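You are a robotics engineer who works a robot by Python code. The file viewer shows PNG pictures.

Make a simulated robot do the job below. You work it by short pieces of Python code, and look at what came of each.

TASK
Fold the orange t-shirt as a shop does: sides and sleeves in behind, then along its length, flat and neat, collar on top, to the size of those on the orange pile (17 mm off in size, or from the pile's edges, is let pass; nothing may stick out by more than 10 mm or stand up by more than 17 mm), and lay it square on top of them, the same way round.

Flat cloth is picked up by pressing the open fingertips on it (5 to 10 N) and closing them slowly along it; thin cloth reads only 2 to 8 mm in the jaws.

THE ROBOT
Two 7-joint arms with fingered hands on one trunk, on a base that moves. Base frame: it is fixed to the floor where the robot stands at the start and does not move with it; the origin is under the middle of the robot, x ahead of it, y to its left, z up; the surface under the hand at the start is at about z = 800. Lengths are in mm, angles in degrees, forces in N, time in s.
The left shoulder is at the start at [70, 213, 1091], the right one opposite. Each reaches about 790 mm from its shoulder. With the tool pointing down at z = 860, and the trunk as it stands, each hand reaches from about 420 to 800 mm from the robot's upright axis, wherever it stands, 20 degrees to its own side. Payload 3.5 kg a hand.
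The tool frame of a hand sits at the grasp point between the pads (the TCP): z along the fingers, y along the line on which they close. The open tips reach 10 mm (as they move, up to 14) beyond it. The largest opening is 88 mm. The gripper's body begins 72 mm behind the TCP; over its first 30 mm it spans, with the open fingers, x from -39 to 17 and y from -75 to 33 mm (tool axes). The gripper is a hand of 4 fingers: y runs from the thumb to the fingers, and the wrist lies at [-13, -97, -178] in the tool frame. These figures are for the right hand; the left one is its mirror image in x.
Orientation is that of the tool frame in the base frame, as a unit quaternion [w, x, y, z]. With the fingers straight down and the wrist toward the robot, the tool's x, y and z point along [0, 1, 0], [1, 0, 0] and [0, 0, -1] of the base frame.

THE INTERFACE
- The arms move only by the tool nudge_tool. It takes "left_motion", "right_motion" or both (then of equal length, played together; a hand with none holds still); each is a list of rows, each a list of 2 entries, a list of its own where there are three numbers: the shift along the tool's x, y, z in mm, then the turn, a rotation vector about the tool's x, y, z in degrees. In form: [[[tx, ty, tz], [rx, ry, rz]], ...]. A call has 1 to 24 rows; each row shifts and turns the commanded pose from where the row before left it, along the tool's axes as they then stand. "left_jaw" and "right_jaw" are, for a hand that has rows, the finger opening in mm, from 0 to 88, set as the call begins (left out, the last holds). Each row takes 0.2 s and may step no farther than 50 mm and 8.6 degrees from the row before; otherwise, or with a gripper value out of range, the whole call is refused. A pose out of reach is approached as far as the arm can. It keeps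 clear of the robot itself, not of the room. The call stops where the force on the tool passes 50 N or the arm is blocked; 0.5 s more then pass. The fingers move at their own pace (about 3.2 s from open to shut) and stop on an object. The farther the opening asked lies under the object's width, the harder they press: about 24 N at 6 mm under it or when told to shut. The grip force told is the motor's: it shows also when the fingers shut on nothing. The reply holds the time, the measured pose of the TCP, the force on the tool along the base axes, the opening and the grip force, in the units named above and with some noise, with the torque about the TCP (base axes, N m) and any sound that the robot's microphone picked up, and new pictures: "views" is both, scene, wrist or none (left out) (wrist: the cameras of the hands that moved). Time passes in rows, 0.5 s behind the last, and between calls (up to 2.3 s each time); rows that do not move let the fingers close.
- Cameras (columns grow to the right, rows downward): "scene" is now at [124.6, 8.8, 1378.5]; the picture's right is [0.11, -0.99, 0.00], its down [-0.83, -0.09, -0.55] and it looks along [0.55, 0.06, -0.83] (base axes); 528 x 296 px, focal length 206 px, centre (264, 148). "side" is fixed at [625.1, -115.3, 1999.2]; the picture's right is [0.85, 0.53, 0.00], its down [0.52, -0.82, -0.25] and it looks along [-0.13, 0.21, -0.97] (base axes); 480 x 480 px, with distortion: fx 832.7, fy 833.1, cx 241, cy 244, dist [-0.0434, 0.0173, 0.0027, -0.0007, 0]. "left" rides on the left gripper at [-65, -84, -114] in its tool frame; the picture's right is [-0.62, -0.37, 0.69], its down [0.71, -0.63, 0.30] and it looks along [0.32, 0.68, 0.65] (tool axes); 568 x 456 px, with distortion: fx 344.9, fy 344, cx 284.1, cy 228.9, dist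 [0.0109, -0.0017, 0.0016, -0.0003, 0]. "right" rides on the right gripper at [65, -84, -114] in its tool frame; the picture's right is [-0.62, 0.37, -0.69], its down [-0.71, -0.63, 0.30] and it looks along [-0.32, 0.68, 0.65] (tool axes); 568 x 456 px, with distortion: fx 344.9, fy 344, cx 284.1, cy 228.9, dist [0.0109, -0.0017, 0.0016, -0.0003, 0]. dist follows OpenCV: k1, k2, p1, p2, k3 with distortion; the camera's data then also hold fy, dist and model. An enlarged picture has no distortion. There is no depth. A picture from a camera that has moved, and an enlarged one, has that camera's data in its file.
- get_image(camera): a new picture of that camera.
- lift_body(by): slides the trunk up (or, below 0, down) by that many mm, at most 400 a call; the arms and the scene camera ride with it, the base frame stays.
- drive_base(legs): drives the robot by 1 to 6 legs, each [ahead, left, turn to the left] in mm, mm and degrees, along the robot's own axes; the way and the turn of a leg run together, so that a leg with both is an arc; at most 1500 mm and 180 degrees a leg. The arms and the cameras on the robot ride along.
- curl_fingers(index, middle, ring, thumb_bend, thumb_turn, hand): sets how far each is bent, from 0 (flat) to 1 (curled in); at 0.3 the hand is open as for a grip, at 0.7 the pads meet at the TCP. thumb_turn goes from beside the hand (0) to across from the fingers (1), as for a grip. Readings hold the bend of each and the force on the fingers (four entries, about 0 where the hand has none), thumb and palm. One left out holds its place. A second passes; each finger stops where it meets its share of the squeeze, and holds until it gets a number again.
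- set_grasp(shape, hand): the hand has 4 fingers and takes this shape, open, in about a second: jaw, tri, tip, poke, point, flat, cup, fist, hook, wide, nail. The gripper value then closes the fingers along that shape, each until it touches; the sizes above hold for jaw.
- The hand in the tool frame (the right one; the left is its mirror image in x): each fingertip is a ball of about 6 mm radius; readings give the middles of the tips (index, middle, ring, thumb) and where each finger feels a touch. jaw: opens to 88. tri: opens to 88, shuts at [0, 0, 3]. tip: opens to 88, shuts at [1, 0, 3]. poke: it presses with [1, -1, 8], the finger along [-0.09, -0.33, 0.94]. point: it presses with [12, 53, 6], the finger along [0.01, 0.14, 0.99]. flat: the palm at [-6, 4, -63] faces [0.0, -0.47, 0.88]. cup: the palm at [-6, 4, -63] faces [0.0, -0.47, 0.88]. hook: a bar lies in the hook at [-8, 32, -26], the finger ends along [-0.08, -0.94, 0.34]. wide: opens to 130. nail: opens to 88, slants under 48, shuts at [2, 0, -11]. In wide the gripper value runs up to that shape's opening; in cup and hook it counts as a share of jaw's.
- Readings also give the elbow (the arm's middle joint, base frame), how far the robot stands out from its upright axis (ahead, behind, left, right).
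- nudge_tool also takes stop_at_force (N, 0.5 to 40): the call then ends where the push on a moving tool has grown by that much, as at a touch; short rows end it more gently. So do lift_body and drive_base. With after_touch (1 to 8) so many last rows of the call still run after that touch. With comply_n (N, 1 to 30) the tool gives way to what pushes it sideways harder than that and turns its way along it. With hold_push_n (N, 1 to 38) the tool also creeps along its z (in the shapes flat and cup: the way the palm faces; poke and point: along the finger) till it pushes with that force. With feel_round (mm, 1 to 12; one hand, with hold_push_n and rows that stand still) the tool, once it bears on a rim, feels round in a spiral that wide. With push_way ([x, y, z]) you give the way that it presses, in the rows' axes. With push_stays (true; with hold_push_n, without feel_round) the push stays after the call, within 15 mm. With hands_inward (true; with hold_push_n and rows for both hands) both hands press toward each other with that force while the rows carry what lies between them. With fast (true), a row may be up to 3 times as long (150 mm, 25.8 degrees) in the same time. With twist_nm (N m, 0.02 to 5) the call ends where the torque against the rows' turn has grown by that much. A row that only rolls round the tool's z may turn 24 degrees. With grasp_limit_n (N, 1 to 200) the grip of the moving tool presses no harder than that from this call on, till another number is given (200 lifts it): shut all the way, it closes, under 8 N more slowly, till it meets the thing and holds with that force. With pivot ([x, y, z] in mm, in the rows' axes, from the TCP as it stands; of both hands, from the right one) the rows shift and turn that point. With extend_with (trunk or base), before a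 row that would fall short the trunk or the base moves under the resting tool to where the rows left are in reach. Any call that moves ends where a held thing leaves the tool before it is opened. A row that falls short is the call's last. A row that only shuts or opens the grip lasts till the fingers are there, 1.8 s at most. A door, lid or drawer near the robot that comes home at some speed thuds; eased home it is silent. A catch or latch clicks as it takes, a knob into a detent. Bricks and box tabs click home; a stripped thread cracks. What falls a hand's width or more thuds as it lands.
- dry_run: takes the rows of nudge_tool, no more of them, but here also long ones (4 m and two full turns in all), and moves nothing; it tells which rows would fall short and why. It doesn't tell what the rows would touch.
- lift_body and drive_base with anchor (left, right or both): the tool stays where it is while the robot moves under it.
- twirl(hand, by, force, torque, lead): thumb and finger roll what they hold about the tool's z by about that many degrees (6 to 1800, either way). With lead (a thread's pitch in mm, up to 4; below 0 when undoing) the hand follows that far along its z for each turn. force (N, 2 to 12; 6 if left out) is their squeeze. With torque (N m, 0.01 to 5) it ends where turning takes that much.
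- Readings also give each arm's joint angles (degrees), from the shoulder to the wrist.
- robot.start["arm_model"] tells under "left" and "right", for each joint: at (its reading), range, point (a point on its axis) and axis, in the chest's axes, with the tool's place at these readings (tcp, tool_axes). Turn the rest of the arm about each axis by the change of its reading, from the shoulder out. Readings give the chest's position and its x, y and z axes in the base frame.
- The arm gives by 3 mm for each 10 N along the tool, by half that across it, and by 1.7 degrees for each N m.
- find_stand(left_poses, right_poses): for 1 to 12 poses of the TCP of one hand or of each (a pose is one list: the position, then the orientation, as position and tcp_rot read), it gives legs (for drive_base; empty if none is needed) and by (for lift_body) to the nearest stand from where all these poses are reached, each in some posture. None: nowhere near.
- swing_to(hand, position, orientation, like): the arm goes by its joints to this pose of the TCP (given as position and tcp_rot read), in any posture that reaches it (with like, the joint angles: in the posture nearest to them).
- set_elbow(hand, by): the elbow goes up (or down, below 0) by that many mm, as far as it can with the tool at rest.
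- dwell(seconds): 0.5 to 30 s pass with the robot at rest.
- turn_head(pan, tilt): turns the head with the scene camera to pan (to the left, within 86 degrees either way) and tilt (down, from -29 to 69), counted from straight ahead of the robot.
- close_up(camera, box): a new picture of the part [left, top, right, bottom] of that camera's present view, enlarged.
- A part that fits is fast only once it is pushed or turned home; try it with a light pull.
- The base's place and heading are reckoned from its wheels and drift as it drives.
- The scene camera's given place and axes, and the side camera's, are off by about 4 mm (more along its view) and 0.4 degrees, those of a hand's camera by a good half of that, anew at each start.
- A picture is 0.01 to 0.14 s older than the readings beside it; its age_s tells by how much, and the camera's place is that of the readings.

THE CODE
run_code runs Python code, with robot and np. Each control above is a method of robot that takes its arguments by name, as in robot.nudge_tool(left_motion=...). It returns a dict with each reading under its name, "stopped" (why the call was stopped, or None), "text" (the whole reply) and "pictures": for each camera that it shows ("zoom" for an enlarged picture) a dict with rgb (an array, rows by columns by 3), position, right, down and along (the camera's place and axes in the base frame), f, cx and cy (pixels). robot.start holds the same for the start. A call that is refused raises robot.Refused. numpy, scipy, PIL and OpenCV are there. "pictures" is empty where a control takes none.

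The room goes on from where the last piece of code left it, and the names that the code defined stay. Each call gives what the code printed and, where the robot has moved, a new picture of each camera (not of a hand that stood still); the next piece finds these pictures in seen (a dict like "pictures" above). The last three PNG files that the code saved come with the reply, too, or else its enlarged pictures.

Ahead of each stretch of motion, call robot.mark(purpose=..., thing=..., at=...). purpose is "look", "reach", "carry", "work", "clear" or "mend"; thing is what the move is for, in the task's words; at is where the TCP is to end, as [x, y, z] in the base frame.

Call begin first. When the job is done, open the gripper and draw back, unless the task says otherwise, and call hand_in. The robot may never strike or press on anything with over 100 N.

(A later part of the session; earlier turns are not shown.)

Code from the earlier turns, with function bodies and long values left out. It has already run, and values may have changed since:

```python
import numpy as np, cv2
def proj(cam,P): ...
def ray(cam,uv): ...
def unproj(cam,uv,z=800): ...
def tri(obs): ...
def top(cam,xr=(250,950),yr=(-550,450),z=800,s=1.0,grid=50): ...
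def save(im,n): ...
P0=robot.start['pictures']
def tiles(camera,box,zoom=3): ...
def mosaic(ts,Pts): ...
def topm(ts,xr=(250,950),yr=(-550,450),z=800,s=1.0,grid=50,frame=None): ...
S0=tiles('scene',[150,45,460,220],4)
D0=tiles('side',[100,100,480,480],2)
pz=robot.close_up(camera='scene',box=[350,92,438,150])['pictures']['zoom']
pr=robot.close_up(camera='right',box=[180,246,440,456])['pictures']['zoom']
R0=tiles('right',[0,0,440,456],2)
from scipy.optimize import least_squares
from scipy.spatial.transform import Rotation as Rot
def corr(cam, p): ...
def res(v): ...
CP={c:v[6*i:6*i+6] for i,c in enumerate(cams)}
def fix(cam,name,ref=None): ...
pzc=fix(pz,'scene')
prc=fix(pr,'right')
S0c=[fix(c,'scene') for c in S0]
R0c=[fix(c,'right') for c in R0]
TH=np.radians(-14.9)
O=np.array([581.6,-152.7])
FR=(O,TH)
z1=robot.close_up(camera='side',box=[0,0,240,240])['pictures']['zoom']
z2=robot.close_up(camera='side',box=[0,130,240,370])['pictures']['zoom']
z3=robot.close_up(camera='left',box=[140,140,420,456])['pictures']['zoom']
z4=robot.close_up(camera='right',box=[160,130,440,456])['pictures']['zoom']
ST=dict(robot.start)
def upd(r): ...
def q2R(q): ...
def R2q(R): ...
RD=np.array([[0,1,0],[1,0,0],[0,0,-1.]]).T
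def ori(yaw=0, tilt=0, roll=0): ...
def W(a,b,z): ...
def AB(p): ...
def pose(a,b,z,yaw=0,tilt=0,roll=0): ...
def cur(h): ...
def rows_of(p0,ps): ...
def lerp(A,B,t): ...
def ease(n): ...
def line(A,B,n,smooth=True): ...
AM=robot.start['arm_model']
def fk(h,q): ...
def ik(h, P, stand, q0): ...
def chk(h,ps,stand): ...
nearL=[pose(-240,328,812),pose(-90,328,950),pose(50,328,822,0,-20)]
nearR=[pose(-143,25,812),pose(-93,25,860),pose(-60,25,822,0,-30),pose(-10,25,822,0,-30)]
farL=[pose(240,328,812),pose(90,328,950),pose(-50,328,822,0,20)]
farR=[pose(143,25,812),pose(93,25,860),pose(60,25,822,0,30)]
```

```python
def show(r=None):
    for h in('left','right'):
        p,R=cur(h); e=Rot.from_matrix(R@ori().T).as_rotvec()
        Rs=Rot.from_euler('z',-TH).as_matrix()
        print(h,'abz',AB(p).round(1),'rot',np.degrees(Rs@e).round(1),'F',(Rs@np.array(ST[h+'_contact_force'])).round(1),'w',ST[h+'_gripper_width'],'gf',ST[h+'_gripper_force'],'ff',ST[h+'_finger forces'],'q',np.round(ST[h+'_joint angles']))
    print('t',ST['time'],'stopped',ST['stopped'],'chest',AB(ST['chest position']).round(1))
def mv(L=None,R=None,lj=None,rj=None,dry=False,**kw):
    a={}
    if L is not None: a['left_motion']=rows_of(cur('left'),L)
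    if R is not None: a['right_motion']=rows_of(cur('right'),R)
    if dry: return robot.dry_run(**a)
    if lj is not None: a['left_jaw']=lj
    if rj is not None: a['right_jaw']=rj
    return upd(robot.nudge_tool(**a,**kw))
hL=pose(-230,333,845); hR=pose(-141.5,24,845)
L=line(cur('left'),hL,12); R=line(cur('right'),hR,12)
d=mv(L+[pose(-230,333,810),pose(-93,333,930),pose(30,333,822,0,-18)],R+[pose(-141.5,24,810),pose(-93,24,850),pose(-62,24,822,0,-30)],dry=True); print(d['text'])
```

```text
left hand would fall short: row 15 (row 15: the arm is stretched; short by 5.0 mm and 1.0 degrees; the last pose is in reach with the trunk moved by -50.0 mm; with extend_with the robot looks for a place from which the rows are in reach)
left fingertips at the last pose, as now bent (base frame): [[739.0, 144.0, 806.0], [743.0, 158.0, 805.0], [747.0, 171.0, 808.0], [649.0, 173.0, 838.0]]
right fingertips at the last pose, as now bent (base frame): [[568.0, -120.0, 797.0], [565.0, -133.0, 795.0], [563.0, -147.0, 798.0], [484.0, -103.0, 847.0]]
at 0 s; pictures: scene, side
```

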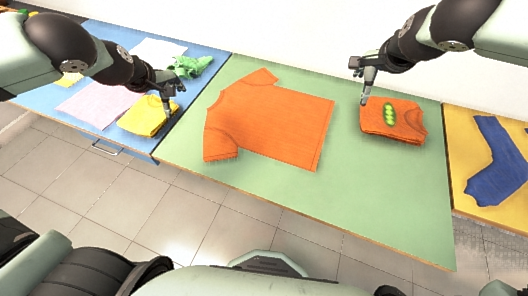

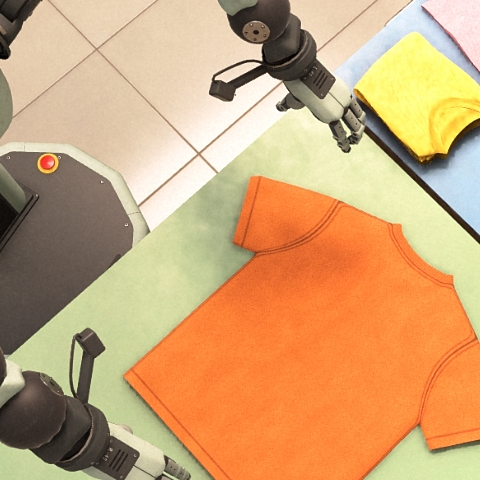

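```python
robot.mark(purpose='reach',thing='orange t-shirt: near sleeve and near hem corner',at=W(-230,333,810).tolist())
hL=pose(-230,333,835); hR=pose(-141.5,24,835)
r=mv(line(cur('left'),hL,12),line(cur('right'),hR,12),lj=32,rj=32,views='both'); show()
print(r['text'])
```

```text
left abz [-230.2  333.2  835.7] rot [ 0.  -0.2 -0.1] F [-0.2  0.1  0.2] w 33.4 gf 0.2 ff [0.0, 0.0, 0.1, 0.0, 0.1, 0.0] q [129.  58.  36. 131.  37.  25. -46.]
right abz [-141.7   24.1  835.5] rot [-0.1  0.1  0.2] F [-0.1  0.1  0. ] w 32.9 gf 0.1 ff [0.1, 0.0, 0.0, 0.1, 0.0, 0.1] q [128.   1.  43. 124.  56.  19.  38.]
t 3.5 stopped None chest [-598.4    0.1 1090.6]
time: 3.5
left_position: [444.8, 228.5, 835.7]
left_tcp_rot: [0.001, 0.793, 0.609, 0.001]
left_contact_force: [-0.2, 0.2, 0.2]
left_ft_torque: [-0.02, 0.0, 0.01]
left_gripper_width: 33.4
left_gripper_force: 0.2
left_shape: jaw
left_bend: [0.56, 0.55, 0.55, 0.55, 1.0]
left_finger forces: [0.0, 0.0, 0.1, 0.0, 0.1, 0.0]
left_fingertips: [[-5.3, 21.8, 2.8], [9.1, 22.0, 3.5], [23.4, 22.7, -0.6], [-0.7, -23.1, 2.1]]
left_joint angles: [128.7, 58.0, 36.2, 130.7, 36.9, 25.0, -46.2]
left_elbow: [218.2, 454.1, 1179.0]
right_position: [450.9, -93.0, 835.5]
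right_tcp_rot: [0.0, 0.792, 0.611, -0.001]
right_contact_force: [-0.1, 0.1, 0.0]
right_ft_torque: [-0.01, -0.01, -0.01]
right_gripper_width: 32.9
right_gripper_force: 0.1
right_shape: jaw
right_bend: [0.56, 0.56, 0.55, 0.55, 1.0]
right_finger forces: [0.1, 0.0, 0.0, 0.1, 0.0, 0.1]
right_fingertips: [[3.9, 21.9, 3.3], [-9.3, 21.8, 2.5], [-22.8, 21.8, -0.4], [0.4, -22.9, 2.0]]
right_joint angles: [127.6, 1.4, 43.2, 123.9, 56.4, 19.0, 37.9]
right_elbow: [317.0, -200.0, 1254.0]
left joints allow a turn about the tool's z of: [190.0, -240.0]
right joints allow a turn about the tool's z of: [120.0, -220.0]
trunk travel left (down, up): [-654.0, 186.0]
robot x, y, heading: [0.2, 1.2, 0.1]
stands out: [500.0, 260.0, 530.0, 280.0]
chest position: [3.4, 1.3, 1090.6]
chest axes: [[1.0, 0.0, -0.0029], [0.0, 1.0, -0.0012], [0.0029, 0.0012, 1.0]]
head pan, tilt: [6.4, 56.4]
at 4 s; pictures: scene, right, left, side
```

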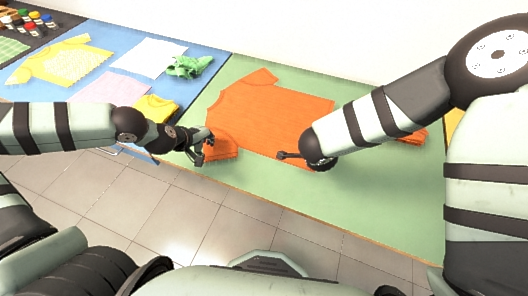

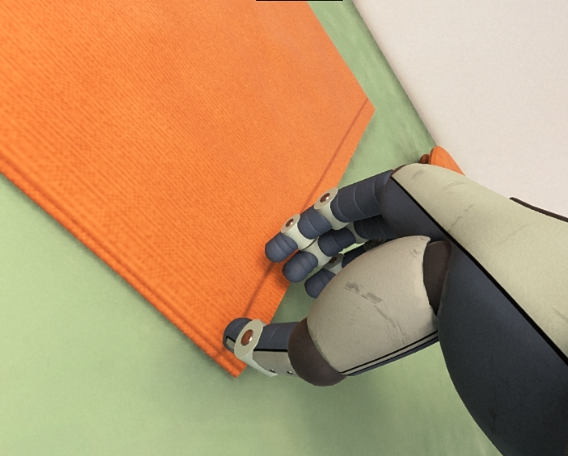

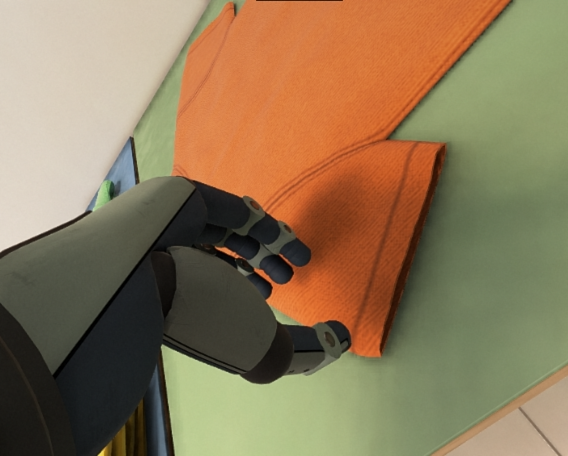

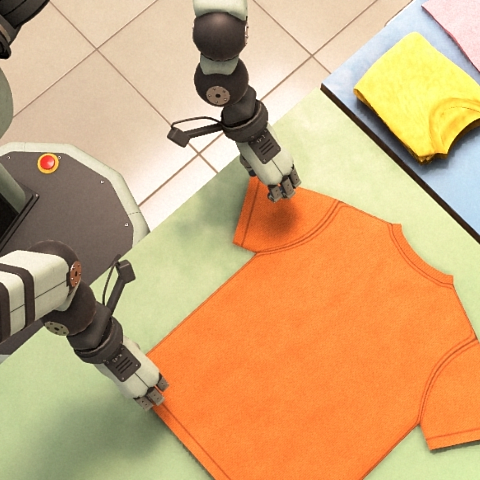

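```python
def tips(h):
    p,R=cur(h); return p+np.array(ST[h+'_fingertips'])@R.T
def marktips(im,h,xr,yr,s):
    for t in AB(tips(h)):
        cv2.circle(im,(int((yr[1]-t[1])*s),int((xr[1]-t[0])*s)),int(6*s),(0,255,255),1)
    return im
ims=[]
for h,xr,yr in(('left',(-290,-130),(230,390)),('right',(-210,-50),(-50,110))):
    row=[]
    for c in (seen[h],fix(seen[h],h),fix(seen['side'],'side')):
        row.append(marktips(topm(c,xr=xr,yr=yr,z=804,s=2.6,grid=20,frame=FR),h,xr,yr,2.6))
    ims.append(np.hstack(row))
save(np.vstack(ims),'a.png')
for h in 'left','right': print(h,[proj(seen[h],t).round() for t in tips(h)],[proj(fix(seen[h],h),t).round() for t in tips(h)])
z=robot.close_up(camera='left',box=[280,120,480,380])['pictures']['zoom']; save(z['rgb'],'b.png')
```

```text
left [array([296., 250.]), array([279., 270.]), array([256., 286.]), array([332., 332.])] [array([304., 254.]), array([287., 274.]), array([263., 289.]), array([340., 336.])]
right [array([277., 254.]), array([295., 272.]), array([315., 288.]), array([242., 335.])] [array([279., 251.]), array([297., 269.]), array([317., 287.]), array([242., 334.])]
at 4 s; pictures: a.png, b.png
```

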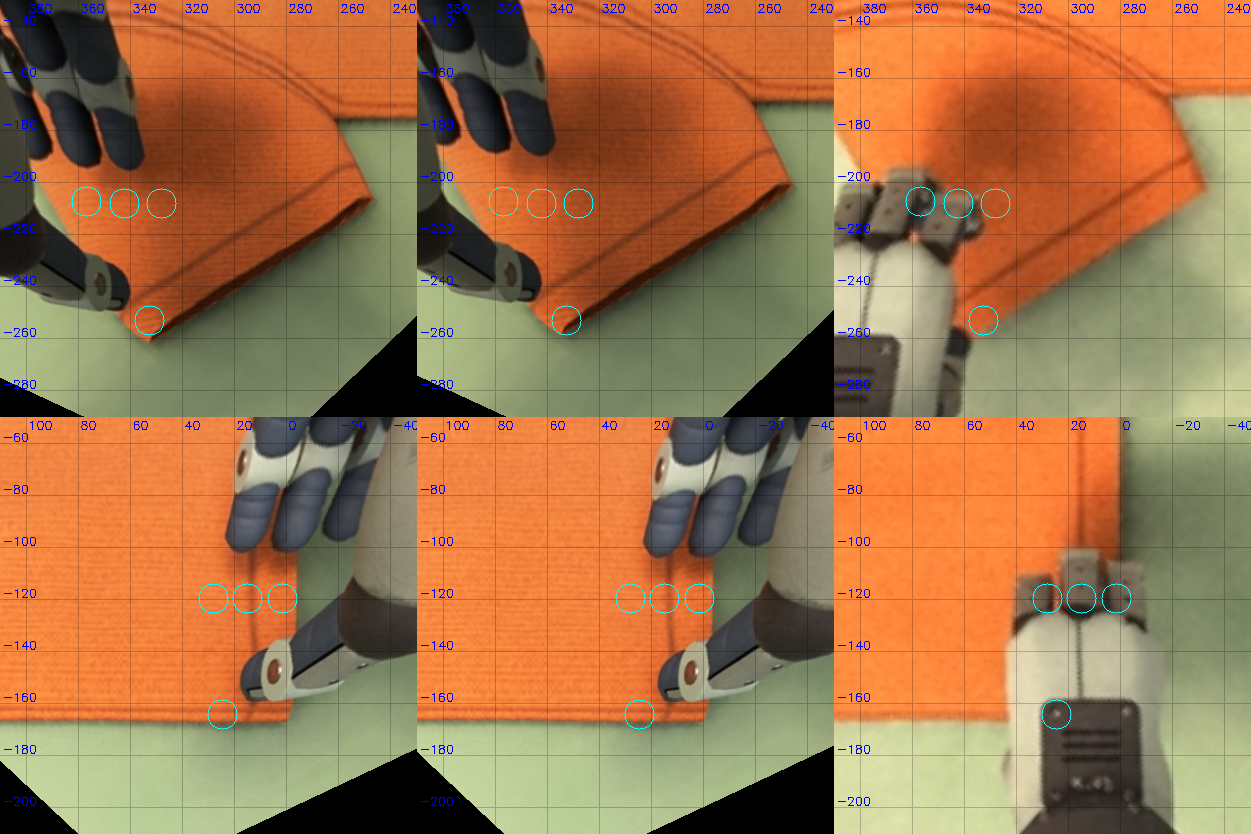

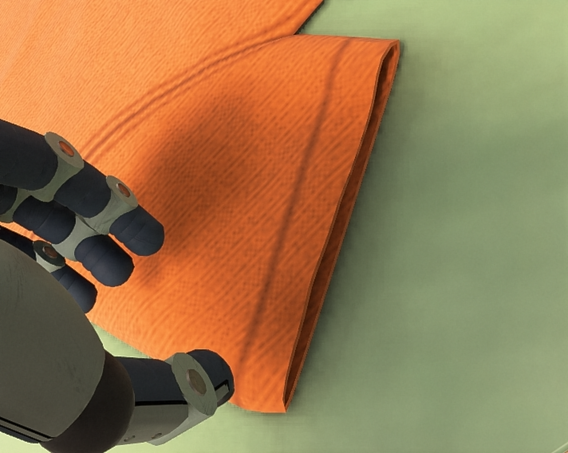

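```python
gL=pose(-229,334,817); gR=pose(-141.5,25,817)
L=line(cur('left'),gL,3); R=line(cur('right'),gR,3)
r=mv(L,R); show()
Z=[[0,0,0],[0,0,0]]
r=upd(robot.nudge_tool(left_motion=[Z]*5,right_motion=[Z]*5,hold_push_n=7,views='wrist')); show(); print(r['text'][-600:])
print(ST['left_fingertips'],ST['right_fingertips'])
```

```text
left abz [-229.3  333.7  816.4] rot [ 0.  -0.2 -0.1] F [-0.2  0.1  0. ] w 33.4 gf 0.0 ff [0.0, 0.0, 0.0, 0.1, 0.0, 0.0] q [125.  58.  35. 129.  33.  27. -49.]
right abz [-141.5   24.5  817.4] rot [-0.2  0.1 -0.3] F [0. 0. 0.] w 32.9 gf 0.0 ff [0.0, 0.0, 0.1, 0.0, 0.1, 0.0] q [125.  -0.  42. 122.  56.  21.  39.]
t 4.5 stopped None chest [-598.1    0.3 1090.6]
left abz [-228.8  333.4  807.6] rot [-0.  -0.4  0. ] F [-0.8  0.7  7.4] w 32.2 gf 0.0 ff [0.1, 0.0, 0.0, 0.1, 0.1, 0.1] q [123.  57.  35. 128.  31.  28. -50.]
right abz [-141.2   24.6  810.4] rot [-0.  -0.4 -0.3] F [-0.6 -0.2  8.3] w 31.9 gf 0.1 ff [0.1, 0.0, 0.0, 0.0, 0.0, 0.0] q [123.  -1.  41. 122.  56.  22.  40.]
t 6.0 stopped None chest [-600.6   -0.5 1090.9]
]
right_fingertips: [[4.3, 21.3, 3.5], [-8.2, 21.1, 3.0], [-22.8, 21.8, -0.4], [0.4, -22.9, 2.0]]
right_joint angles: [123.2, -0.9, 41.0, 121.7, 56.1, 22.3, 39.5]
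right_elbow: [329.1, -189.1, 1233.9]
left joints allow a turn about the tool's z of: [190.0, -240.0]
right joints allow a turn about the tool's z of: [200.0, -210.0]
trunk travel left (down, up): [-654.0, 186.0]
robot x, y, heading: [0.2, 1.2, 0.1]
stands out: [500.0, 260.0, 530.0, 280.0]
chest position: [1.1, 1.2, 1090.9]
chest axes: [[1.0, 0.0001, -0.0009], [-0.0001, 1.0, -0.0012], [0.0009, 0.0012, 1.0]]
head pan, tilt: [6.4, 56.4]
[[-4.7, 21.5, 3.7], [9.1, 22.0, 3.5], [23.4, 22.7, -0.6], [1.1, -23.3, 2.1]] [[4.3, 21.3, 3.5], [-8.2, 21.1, 3.0], [-22.8, 21.8, -0.4], [0.4, -22.9, 2.0]]
at 6 s; pictures: scene, right, left, side
```

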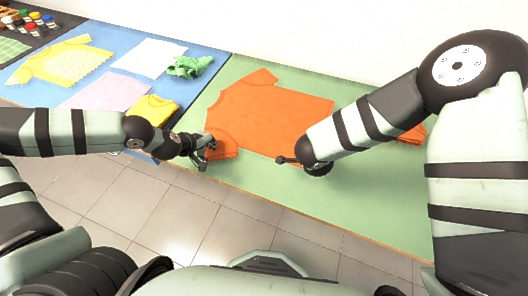

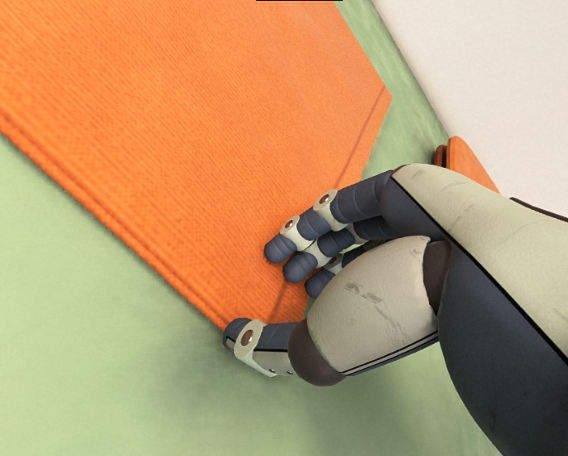

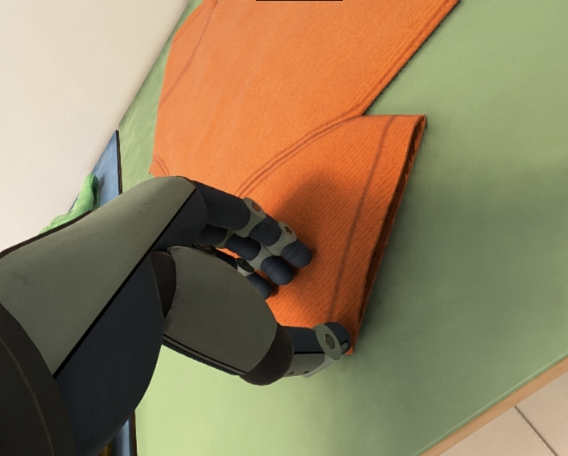

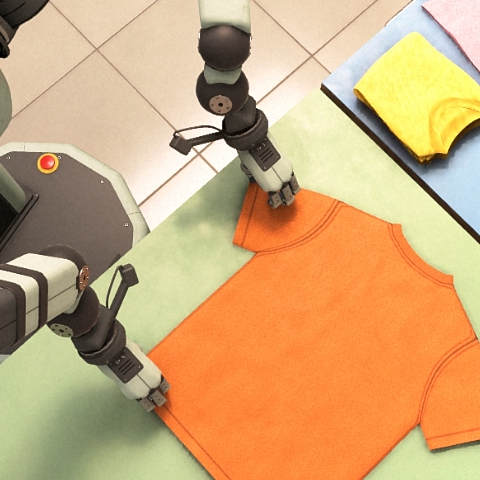

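```python
robot.mark(purpose='work',thing='orange t-shirt: pinch the near side',at=W(-218,334,808).tolist())
rows=[[[0,2.2,0],[0,0,0]]]*5+[Z]*4
r=upd(robot.nudge_tool(left_motion=rows,right_motion=rows,left_jaw=0,right_jaw=0,hold_push_n=7,views='wrist')); show()
print(ST['left_fingertips'],ST['right_fingertips'])
def pinchpics(n='a.png'):
    a=robot.close_up(camera='left',box=[220,200,420,380])['pictures']['zoom']['rgb']
    b=robot.close_up(camera='right',box=[150,200,350,380])['pictures']['zoom']['rgb']
    save(np.hstack([a,b]),n)
pinchpics()
```

```text
left abz [-217.5  332.7  807.6] rot [-0.1 -0.3 -0.1] F [-0.9 -0.9  6.3] w 0.0 gf 24.4 ff [0.0, 0.1, 0.0, 0.0, 0.0, 0.0] q [122.  55.  36. 126.  30.  27. -50.]
right abz [-130.8   24.6  810.7] rot [-0.2 -0.  -0.3] F [-0.7  1.   5.2] w 0.0 gf 24.2 ff [0.1, 0.1, 0.0, 0.0, 0.0, 0.0] q [123.   0.  40. 120.  55.  22.  36.]
t 8.3 stopped None chest [-600.1   -0.4 1090.6]
[[-6.2, 1.8, 3.2], [8.0, 2.3, 2.5], [22.5, -2.2, 1.2], [0.7, -7.0, 2.8]] [[6.5, 1.3, 2.9], [-7.7, 1.9, 2.7], [-23.4, -2.2, 0.1], [-0.8, -8.9, 3.6]]
at 9 s; pictures: scene, right, left, side, a.png
```

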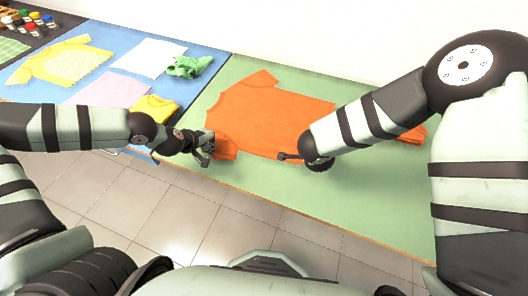

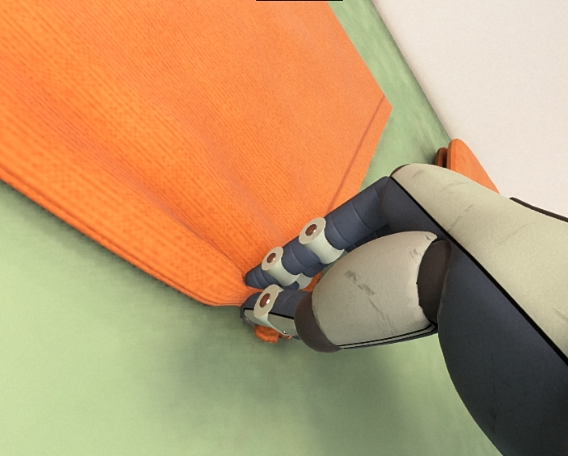

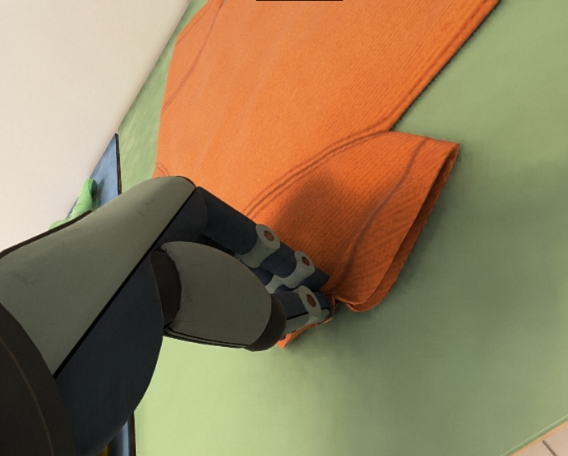

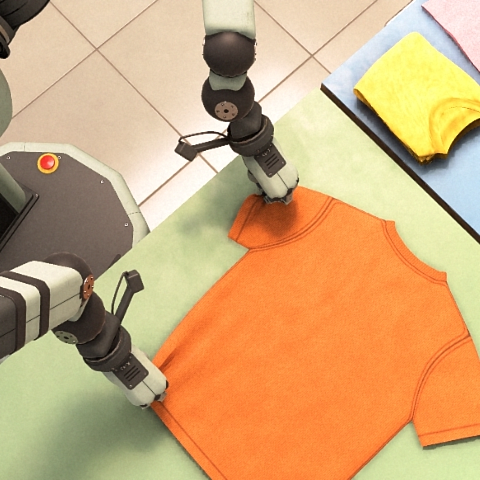

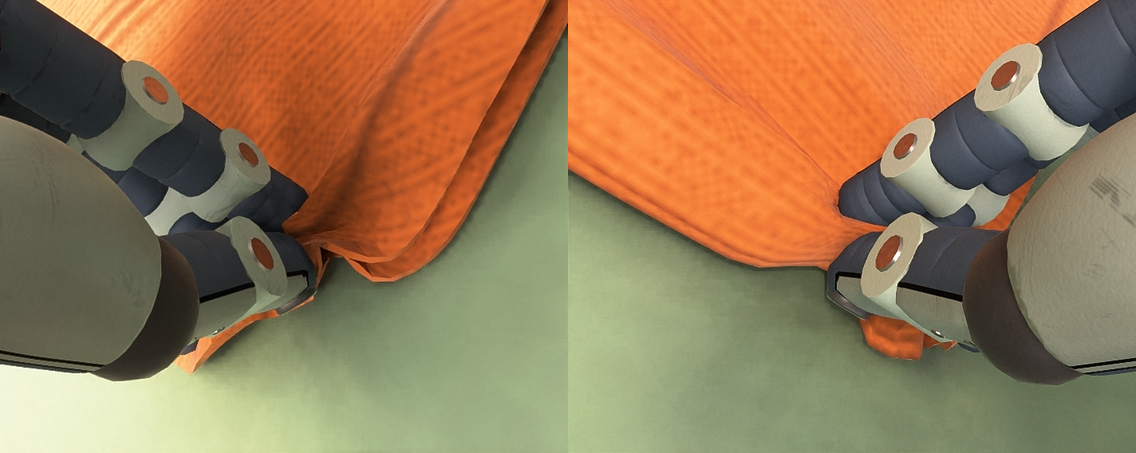

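```python
def sidetop(xr=(-300,300),yr=(-80,520),z=804,s=1.5,grid=50):
    D=[fix(c,'side') for c in tiles('side',[100,100,480,480],2)]
    return topm(D,xr=xr,yr=yr,z=z,s=s,grid=grid,frame=FR)
def scenetop(xr=(-300,300),yr=(-80,520),z=804,s=1.5,grid=50,zoom=4):
    c=robot.get_image(camera='scene')['pictures']['scene']
    uv=np.array([proj(c,W(a,b,z)) for a in xr for b in yr])
    box=[max(0,uv[:,0].min()),max(0,uv[:,1].min()),min(528,uv[:,0].max()),min(296,uv[:,1].max())]
    S=[fix(c,'scene') for c in tiles('scene',box,zoom)]
    return topm(S,xr=xr,yr=yr,z=z,s=s,grid=grid,frame=FR)
save(sidetop(),'a.png'); save(scenetop(),'b.png')
```

```text
at 9 s; pictures: a.png, b.png
```

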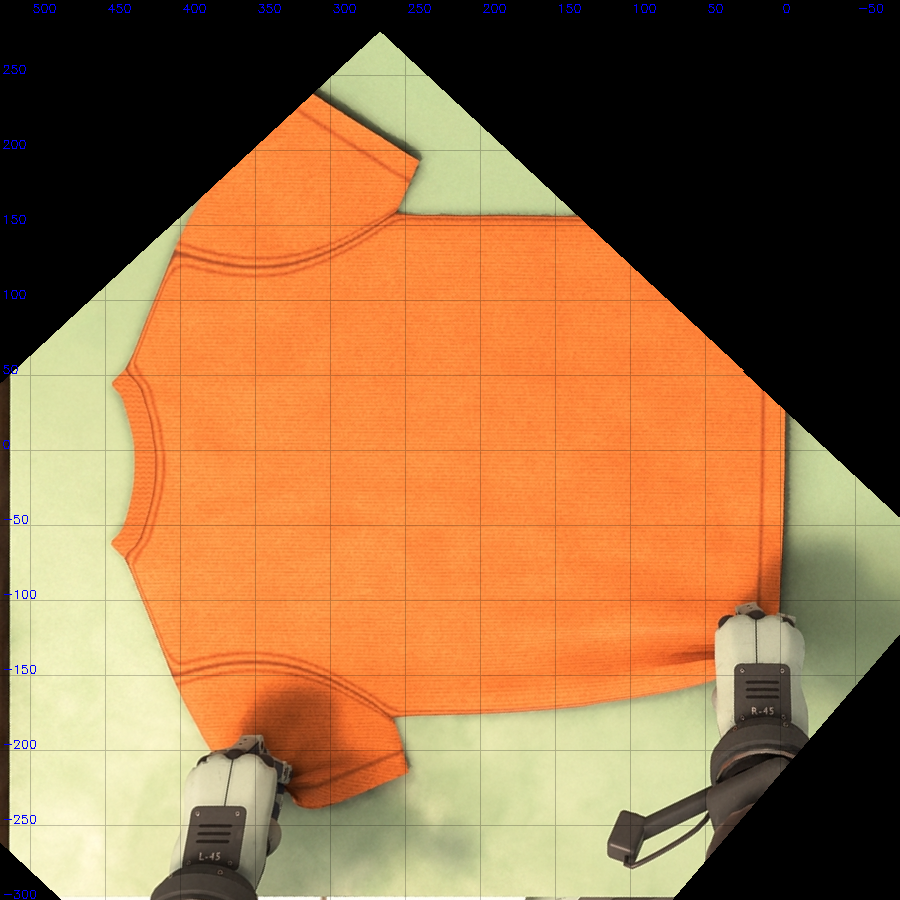

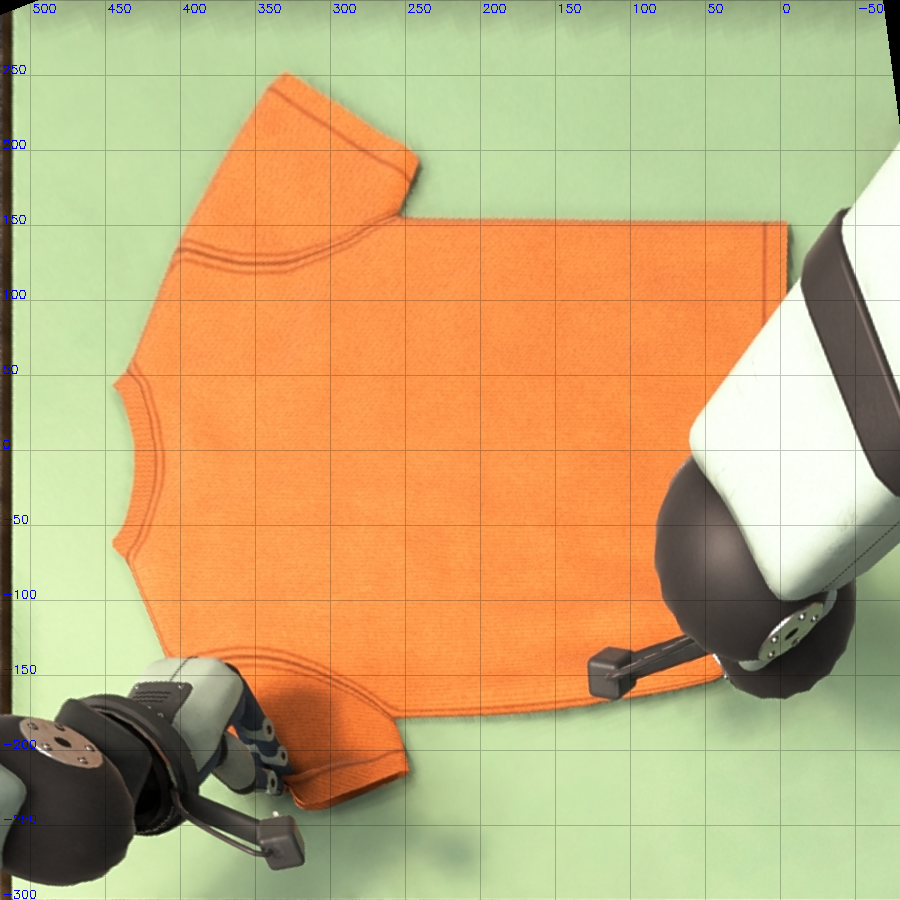

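```python
robot.mark(purpose='work',thing='orange t-shirt: fold the near side and sleeve in',at=W(10,330,822).tolist())
def arc(a0,a1,b0,b1,z0,z1,h,t0,t1,ts,yaw0=0,yaw1=0):
    out=[]
    for t in ts:
        u=0.55*t+0.45*(1-np.cos(np.pi*t))/2
        out.append(pose(a0+(a1-a0)*u,b0+(b1-b0)*u,z0+(z1-z0)*t+h*np.sin(np.pi*t),yaw0+(yaw1-yaw0)*t,t0+(t1-t0)*t))
    return out
ts=np.arange(1,9)/20
L=arc(-217.5,10,332.7,332,808,822,92,0,-14,ts); R=arc(-131,-72,24.6,24.6,811,824,24,0,-30,ts)
r=mv(L,R,views='wrist'); show(); pinchpics()
```

```text
left abz [-132.2  333.   898.8] rot [0.2 6.1 0. ] F [-0.  -0.2 -0.3] w 0.0 gf 23.6 ff [0.0, 0.0, 0.0, 0.0, 0.0, 0.1] q [130.  38.  43. 106.  42.  -0. -40.]
right abz [-108.4   24.   837.1] rot [ 0.3 11.9  0.1] F [0.1 0.  0.5] w 0.0 gf 23.2 ff [0.1, 0.1, 0.1, 0.0, 0.1, 0.1] q [127.   9.  41. 111.  48.   3.  19.]
t 10.7 stopped None chest [-597.9   -0.5 1090.6]
at 11 s; pictures: scene, right, left, side, a.png
```

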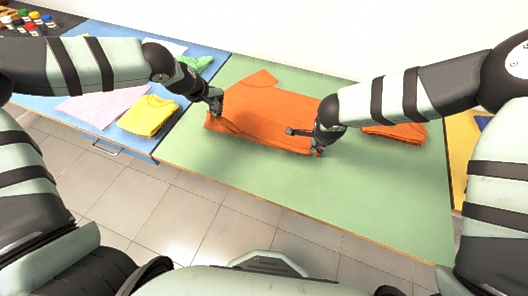

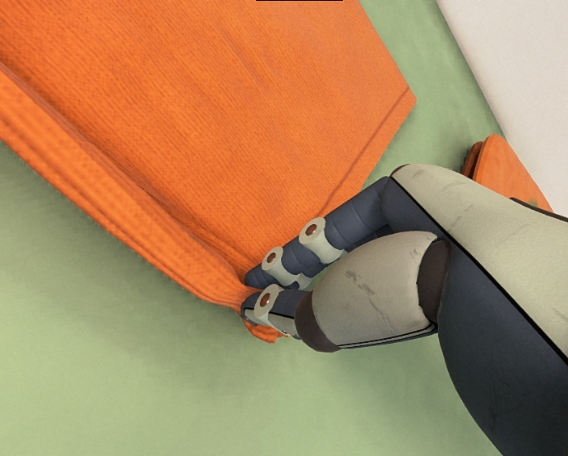

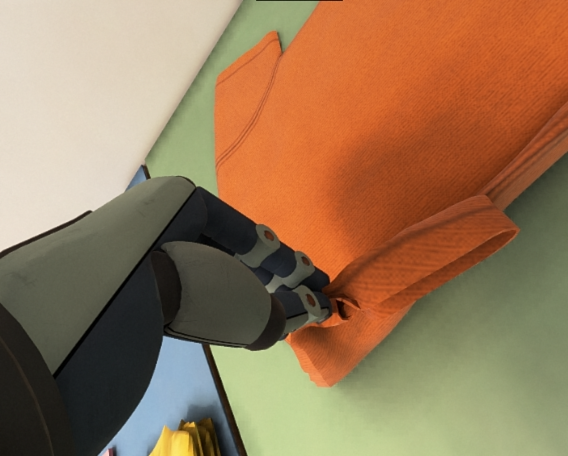

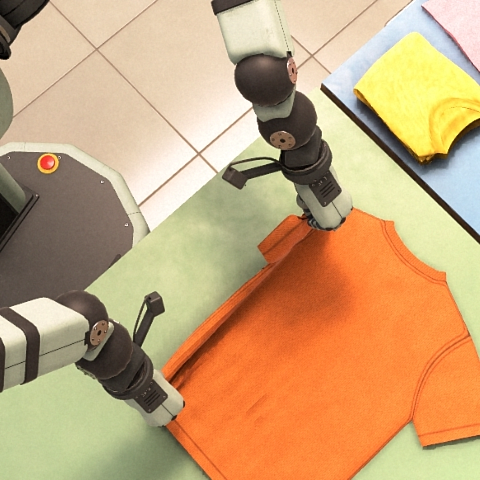

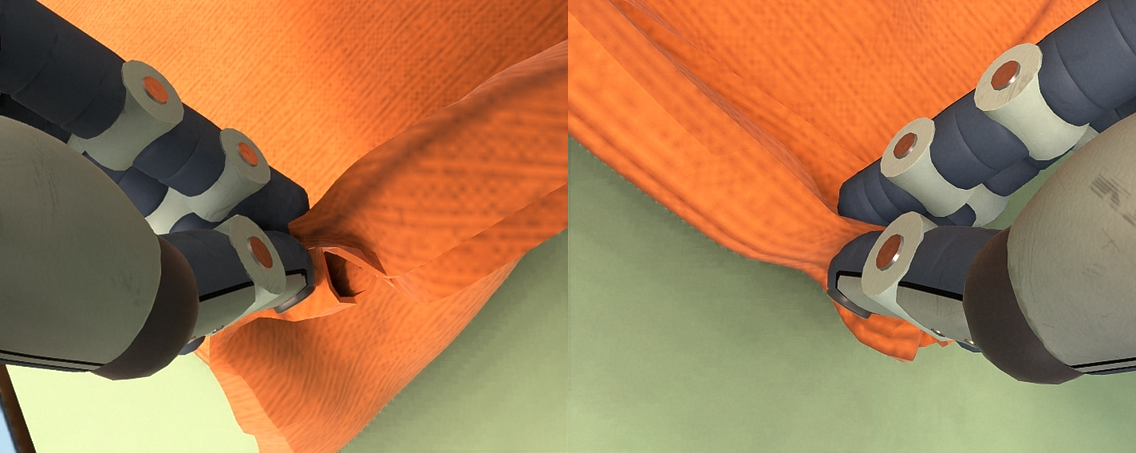

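```python
save(sidetop(xr=(-260,60),yr=(-40,480),z=830,s=2.2),'a.png')
z=robot.close_up(camera='scene',box=[195,85,335,165])['pictures']['zoom']; save(cv2.resize(z['rgb'],None,fx=2,fy=2,interpolation=cv2.INTER_CUBIC),'b.png')
```

```text
at 11 s; pictures: a.png, b.png
```

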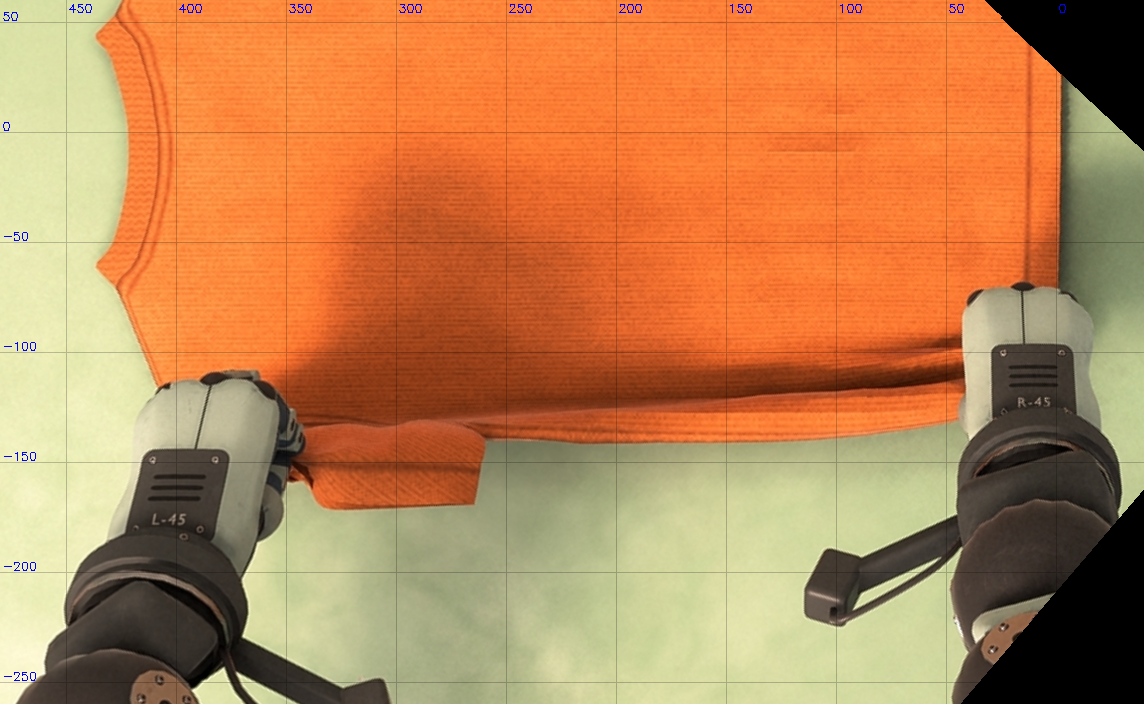

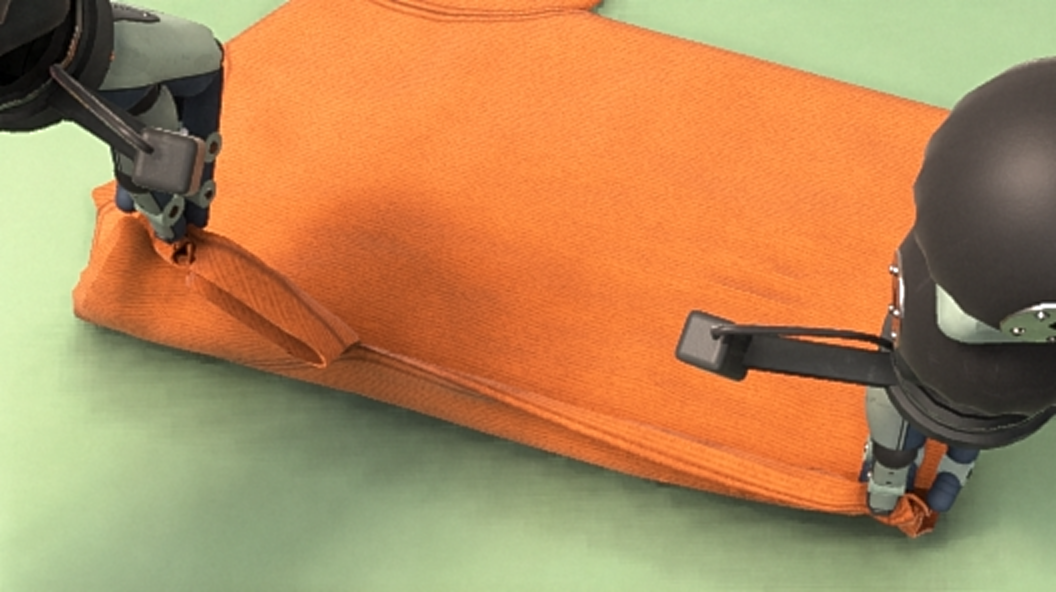

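```python
ts=np.arange(9,19)/20
L=arc(-217.5,10,332.7,332,808,822,92,0,-16,ts); R=arc(-131,-72,24.6,24.6,811,824,24,0,-30,ts)
R=[(p,ori(0,-12-(42-12)*(i+1)/10)) for i,(p,_) in enumerate(R)]
print(mv(L,R,dry=True)['text'])
r=mv(L,R,views='wrist'); show(); pinchpics('c.png')
save(sidetop(xr=(-200,120),yr=(-40,480),z=808,s=2.2),'a.png')
z=robot.close_up(camera='scene',box=[195,75,335,155])['pictures']['zoom']; save(cv2.resize(z['rgb'],None,fx=2,fy=2,interpolation=cv2.INTER_CUBIC),'b.png')
```

```text
every row is in reach
left fingertips at the last pose, as now bent (base frame): [[662.0, 165.0, 844.0], [665.0, 179.0, 845.0], [666.0, 193.0, 848.0], [656.0, 173.0, 847.0]]
right fingertips at the last pose, as now bent (base frame): [[514.0, -103.0, 827.0], [512.0, -115.0, 826.0], [507.0, -131.0, 831.0], [506.0, -108.0, 833.0]]
left abz [ -5.4 332.1 849. ] rot [-0.1 14.  -0.1] F [0.1 0.  0.3] w 0.0 gf 23.6 ff [0.0, 0.0, 0.0, 0.1, 0.1, 0.1] q [108.  11.  39.  52.  38. -28. -47.]
right abz [-76.2  24.8 830.1] rot [-0.2 41.8 -0.1] F [1.  0.9 1.6] w 0.0 gf 23.9 ff [0.0, 0.1, 0.0, 0.1, 0.1, 0.0] q [115.   6.  35.  74.  45. -42.  -4.]
t 13.4 stopped None chest [-597.4   -0.4 1090.7]
at 14 s; pictures: scene, right, left, side, c.png, a.png, b.png
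```

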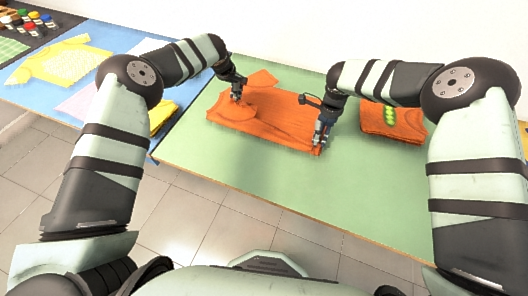

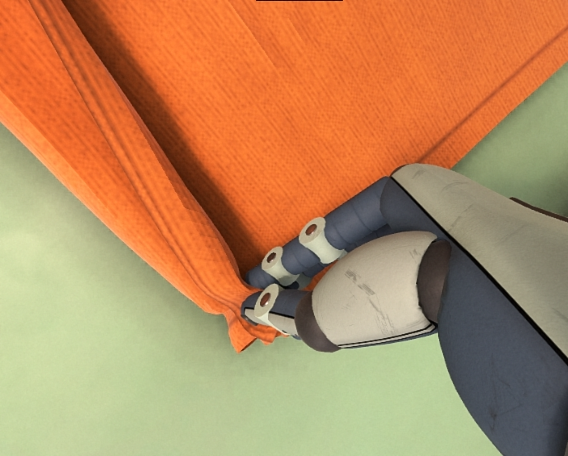

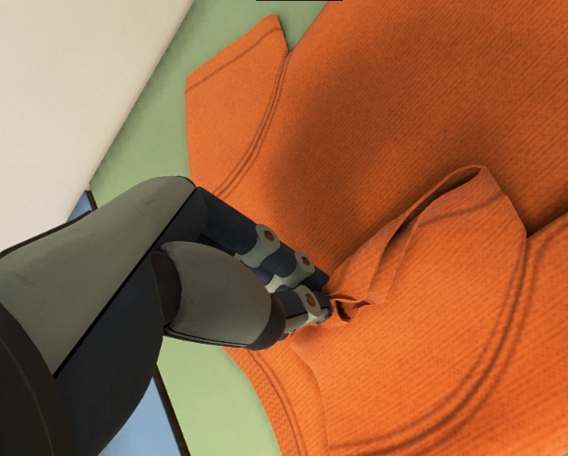

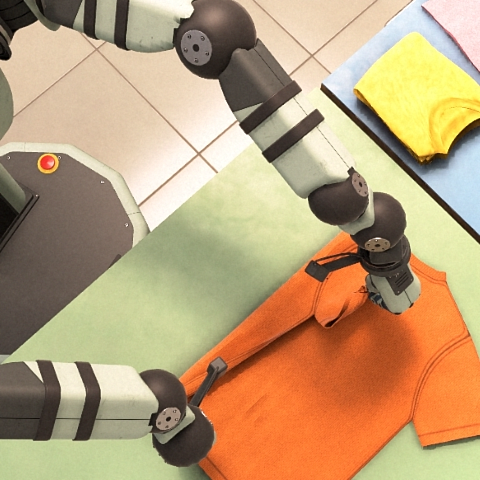

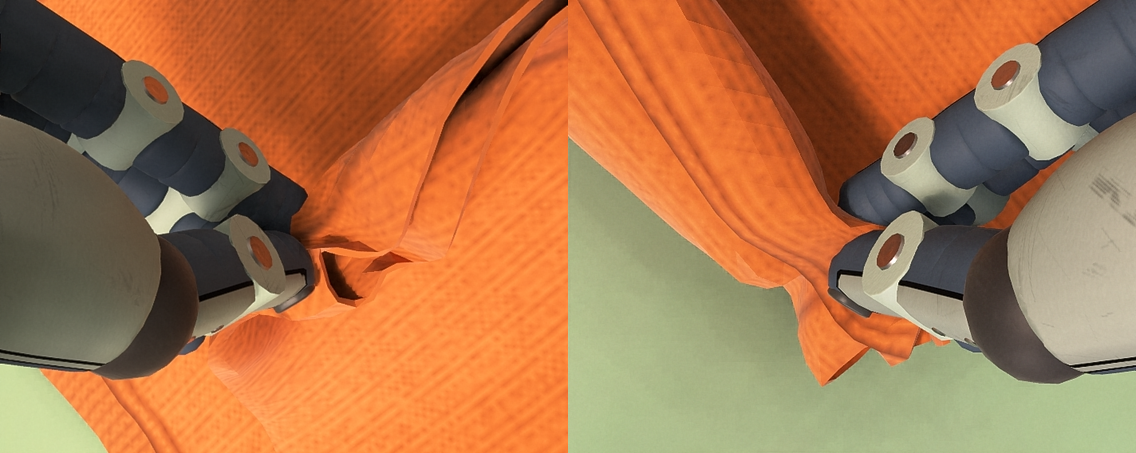

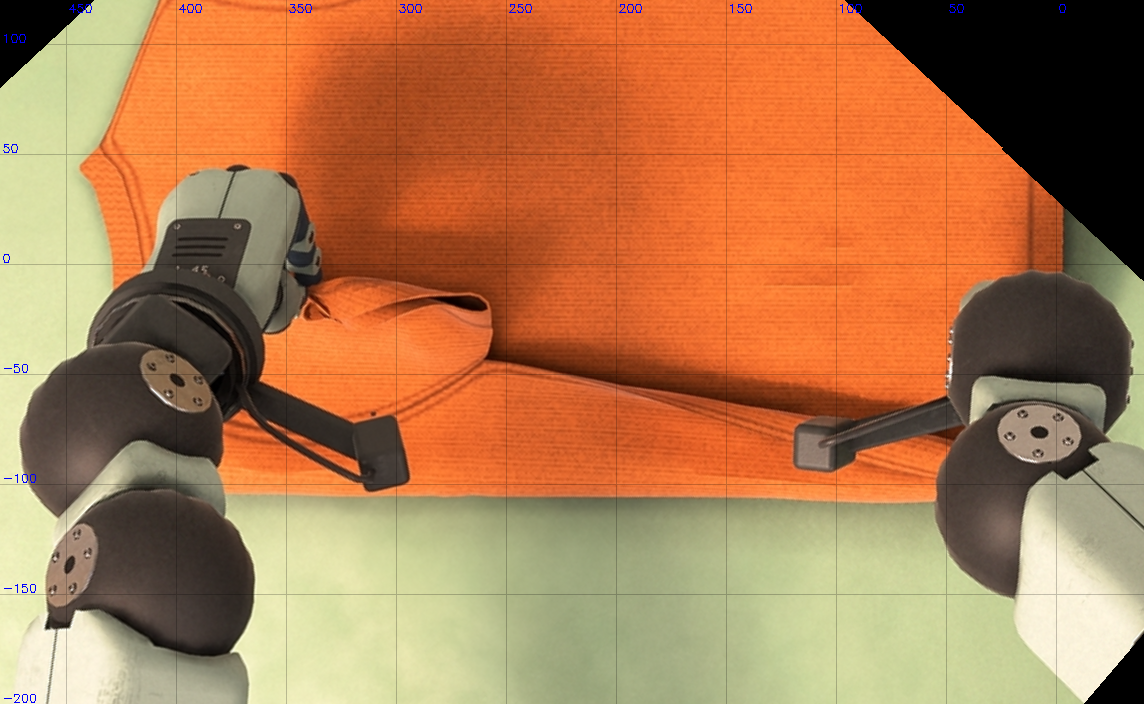

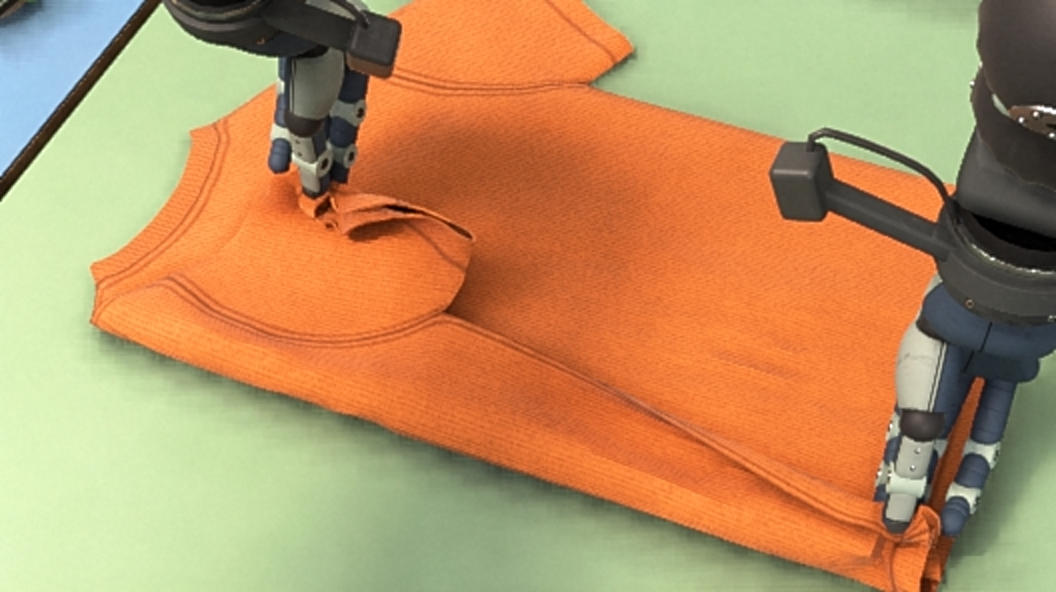

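```python
L=line(cur('left'),pose(9,332,824,0,-16),3); R=line(cur('right'),pose(-69,24.6,826,0,-42),3)
r=mv(L,R); show()
robot.mark(purpose='clear',thing='orange t-shirt: let go of the near flap',at=W(20,332,828).tolist())
cl,cr=cur('left'),cur('right')
L=[cl,cl]+line(cl,pose(19,332,827,0,-16),4); R=[cr,cr]+line(cr,pose(-59,24.6,830,0,-42),4)
r=mv(L,R,lj=26,rj=26,views='wrist'); show(); pinchpics('c.png')
save(sidetop(xr=(-200,120),yr=(-40,480),z=808,s=2.2),'a.png')
z=robot.close_up(camera='scene',box=[195,85,335,165])['pictures']['zoom']; save(cv2.resize(z['rgb'],None,fx=2,fy=2,interpolation=cv2.INTER_CUBIC),'b.png')
```

```text
left abz [  8.3 332.3 822.7] rot [ 0.1 16.5 -0. ] F [-0.2  0.1  0.1] w 0.0 gf 23.9 ff [0.1, 0.0, 0.0, 0.0, 0.0, 0.0] q [100.   4.  34.  35.  36. -38. -48.]
right abz [-70.   24.5 825.4] rot [ 0.3 42.1  0. ] F [1.2 0.7 1.5] w 0.0 gf 23.7 ff [0.0, 0.0, 0.1, 0.0, 0.1, 0.0] q [114.   5.  34.  71.  44. -43.  -5.]
t 15.4 stopped None chest [-596.8   -0.6 1090.7]
left abz [ 19.9 332.4 827.7] rot [ 0.1 16.   0.1] F [0.2 0.4 0.3] w 27.6 gf 0.0 ff [0.0, 0.0, 0.0, 0.0, 0.0, 0.0] q [ 96.  -0.  31.  24.  36. -44. -48.]
right abz [-59.   24.1 830.2] rot [ 0.2 42.2  0.1] F [0.9 0.5 1.4] w 25.4 gf 0.1 ff [0.0, 0.0, 0.0, 0.0, 0.0, 0.0] q [113.   4.  33.  67.  44. -46.  -7.]
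t 17.9 stopped None chest [-596.5   -0.7 1091.7]
at 18 s; pictures: scene, right, left, side, c.png, a.png, b.png
```

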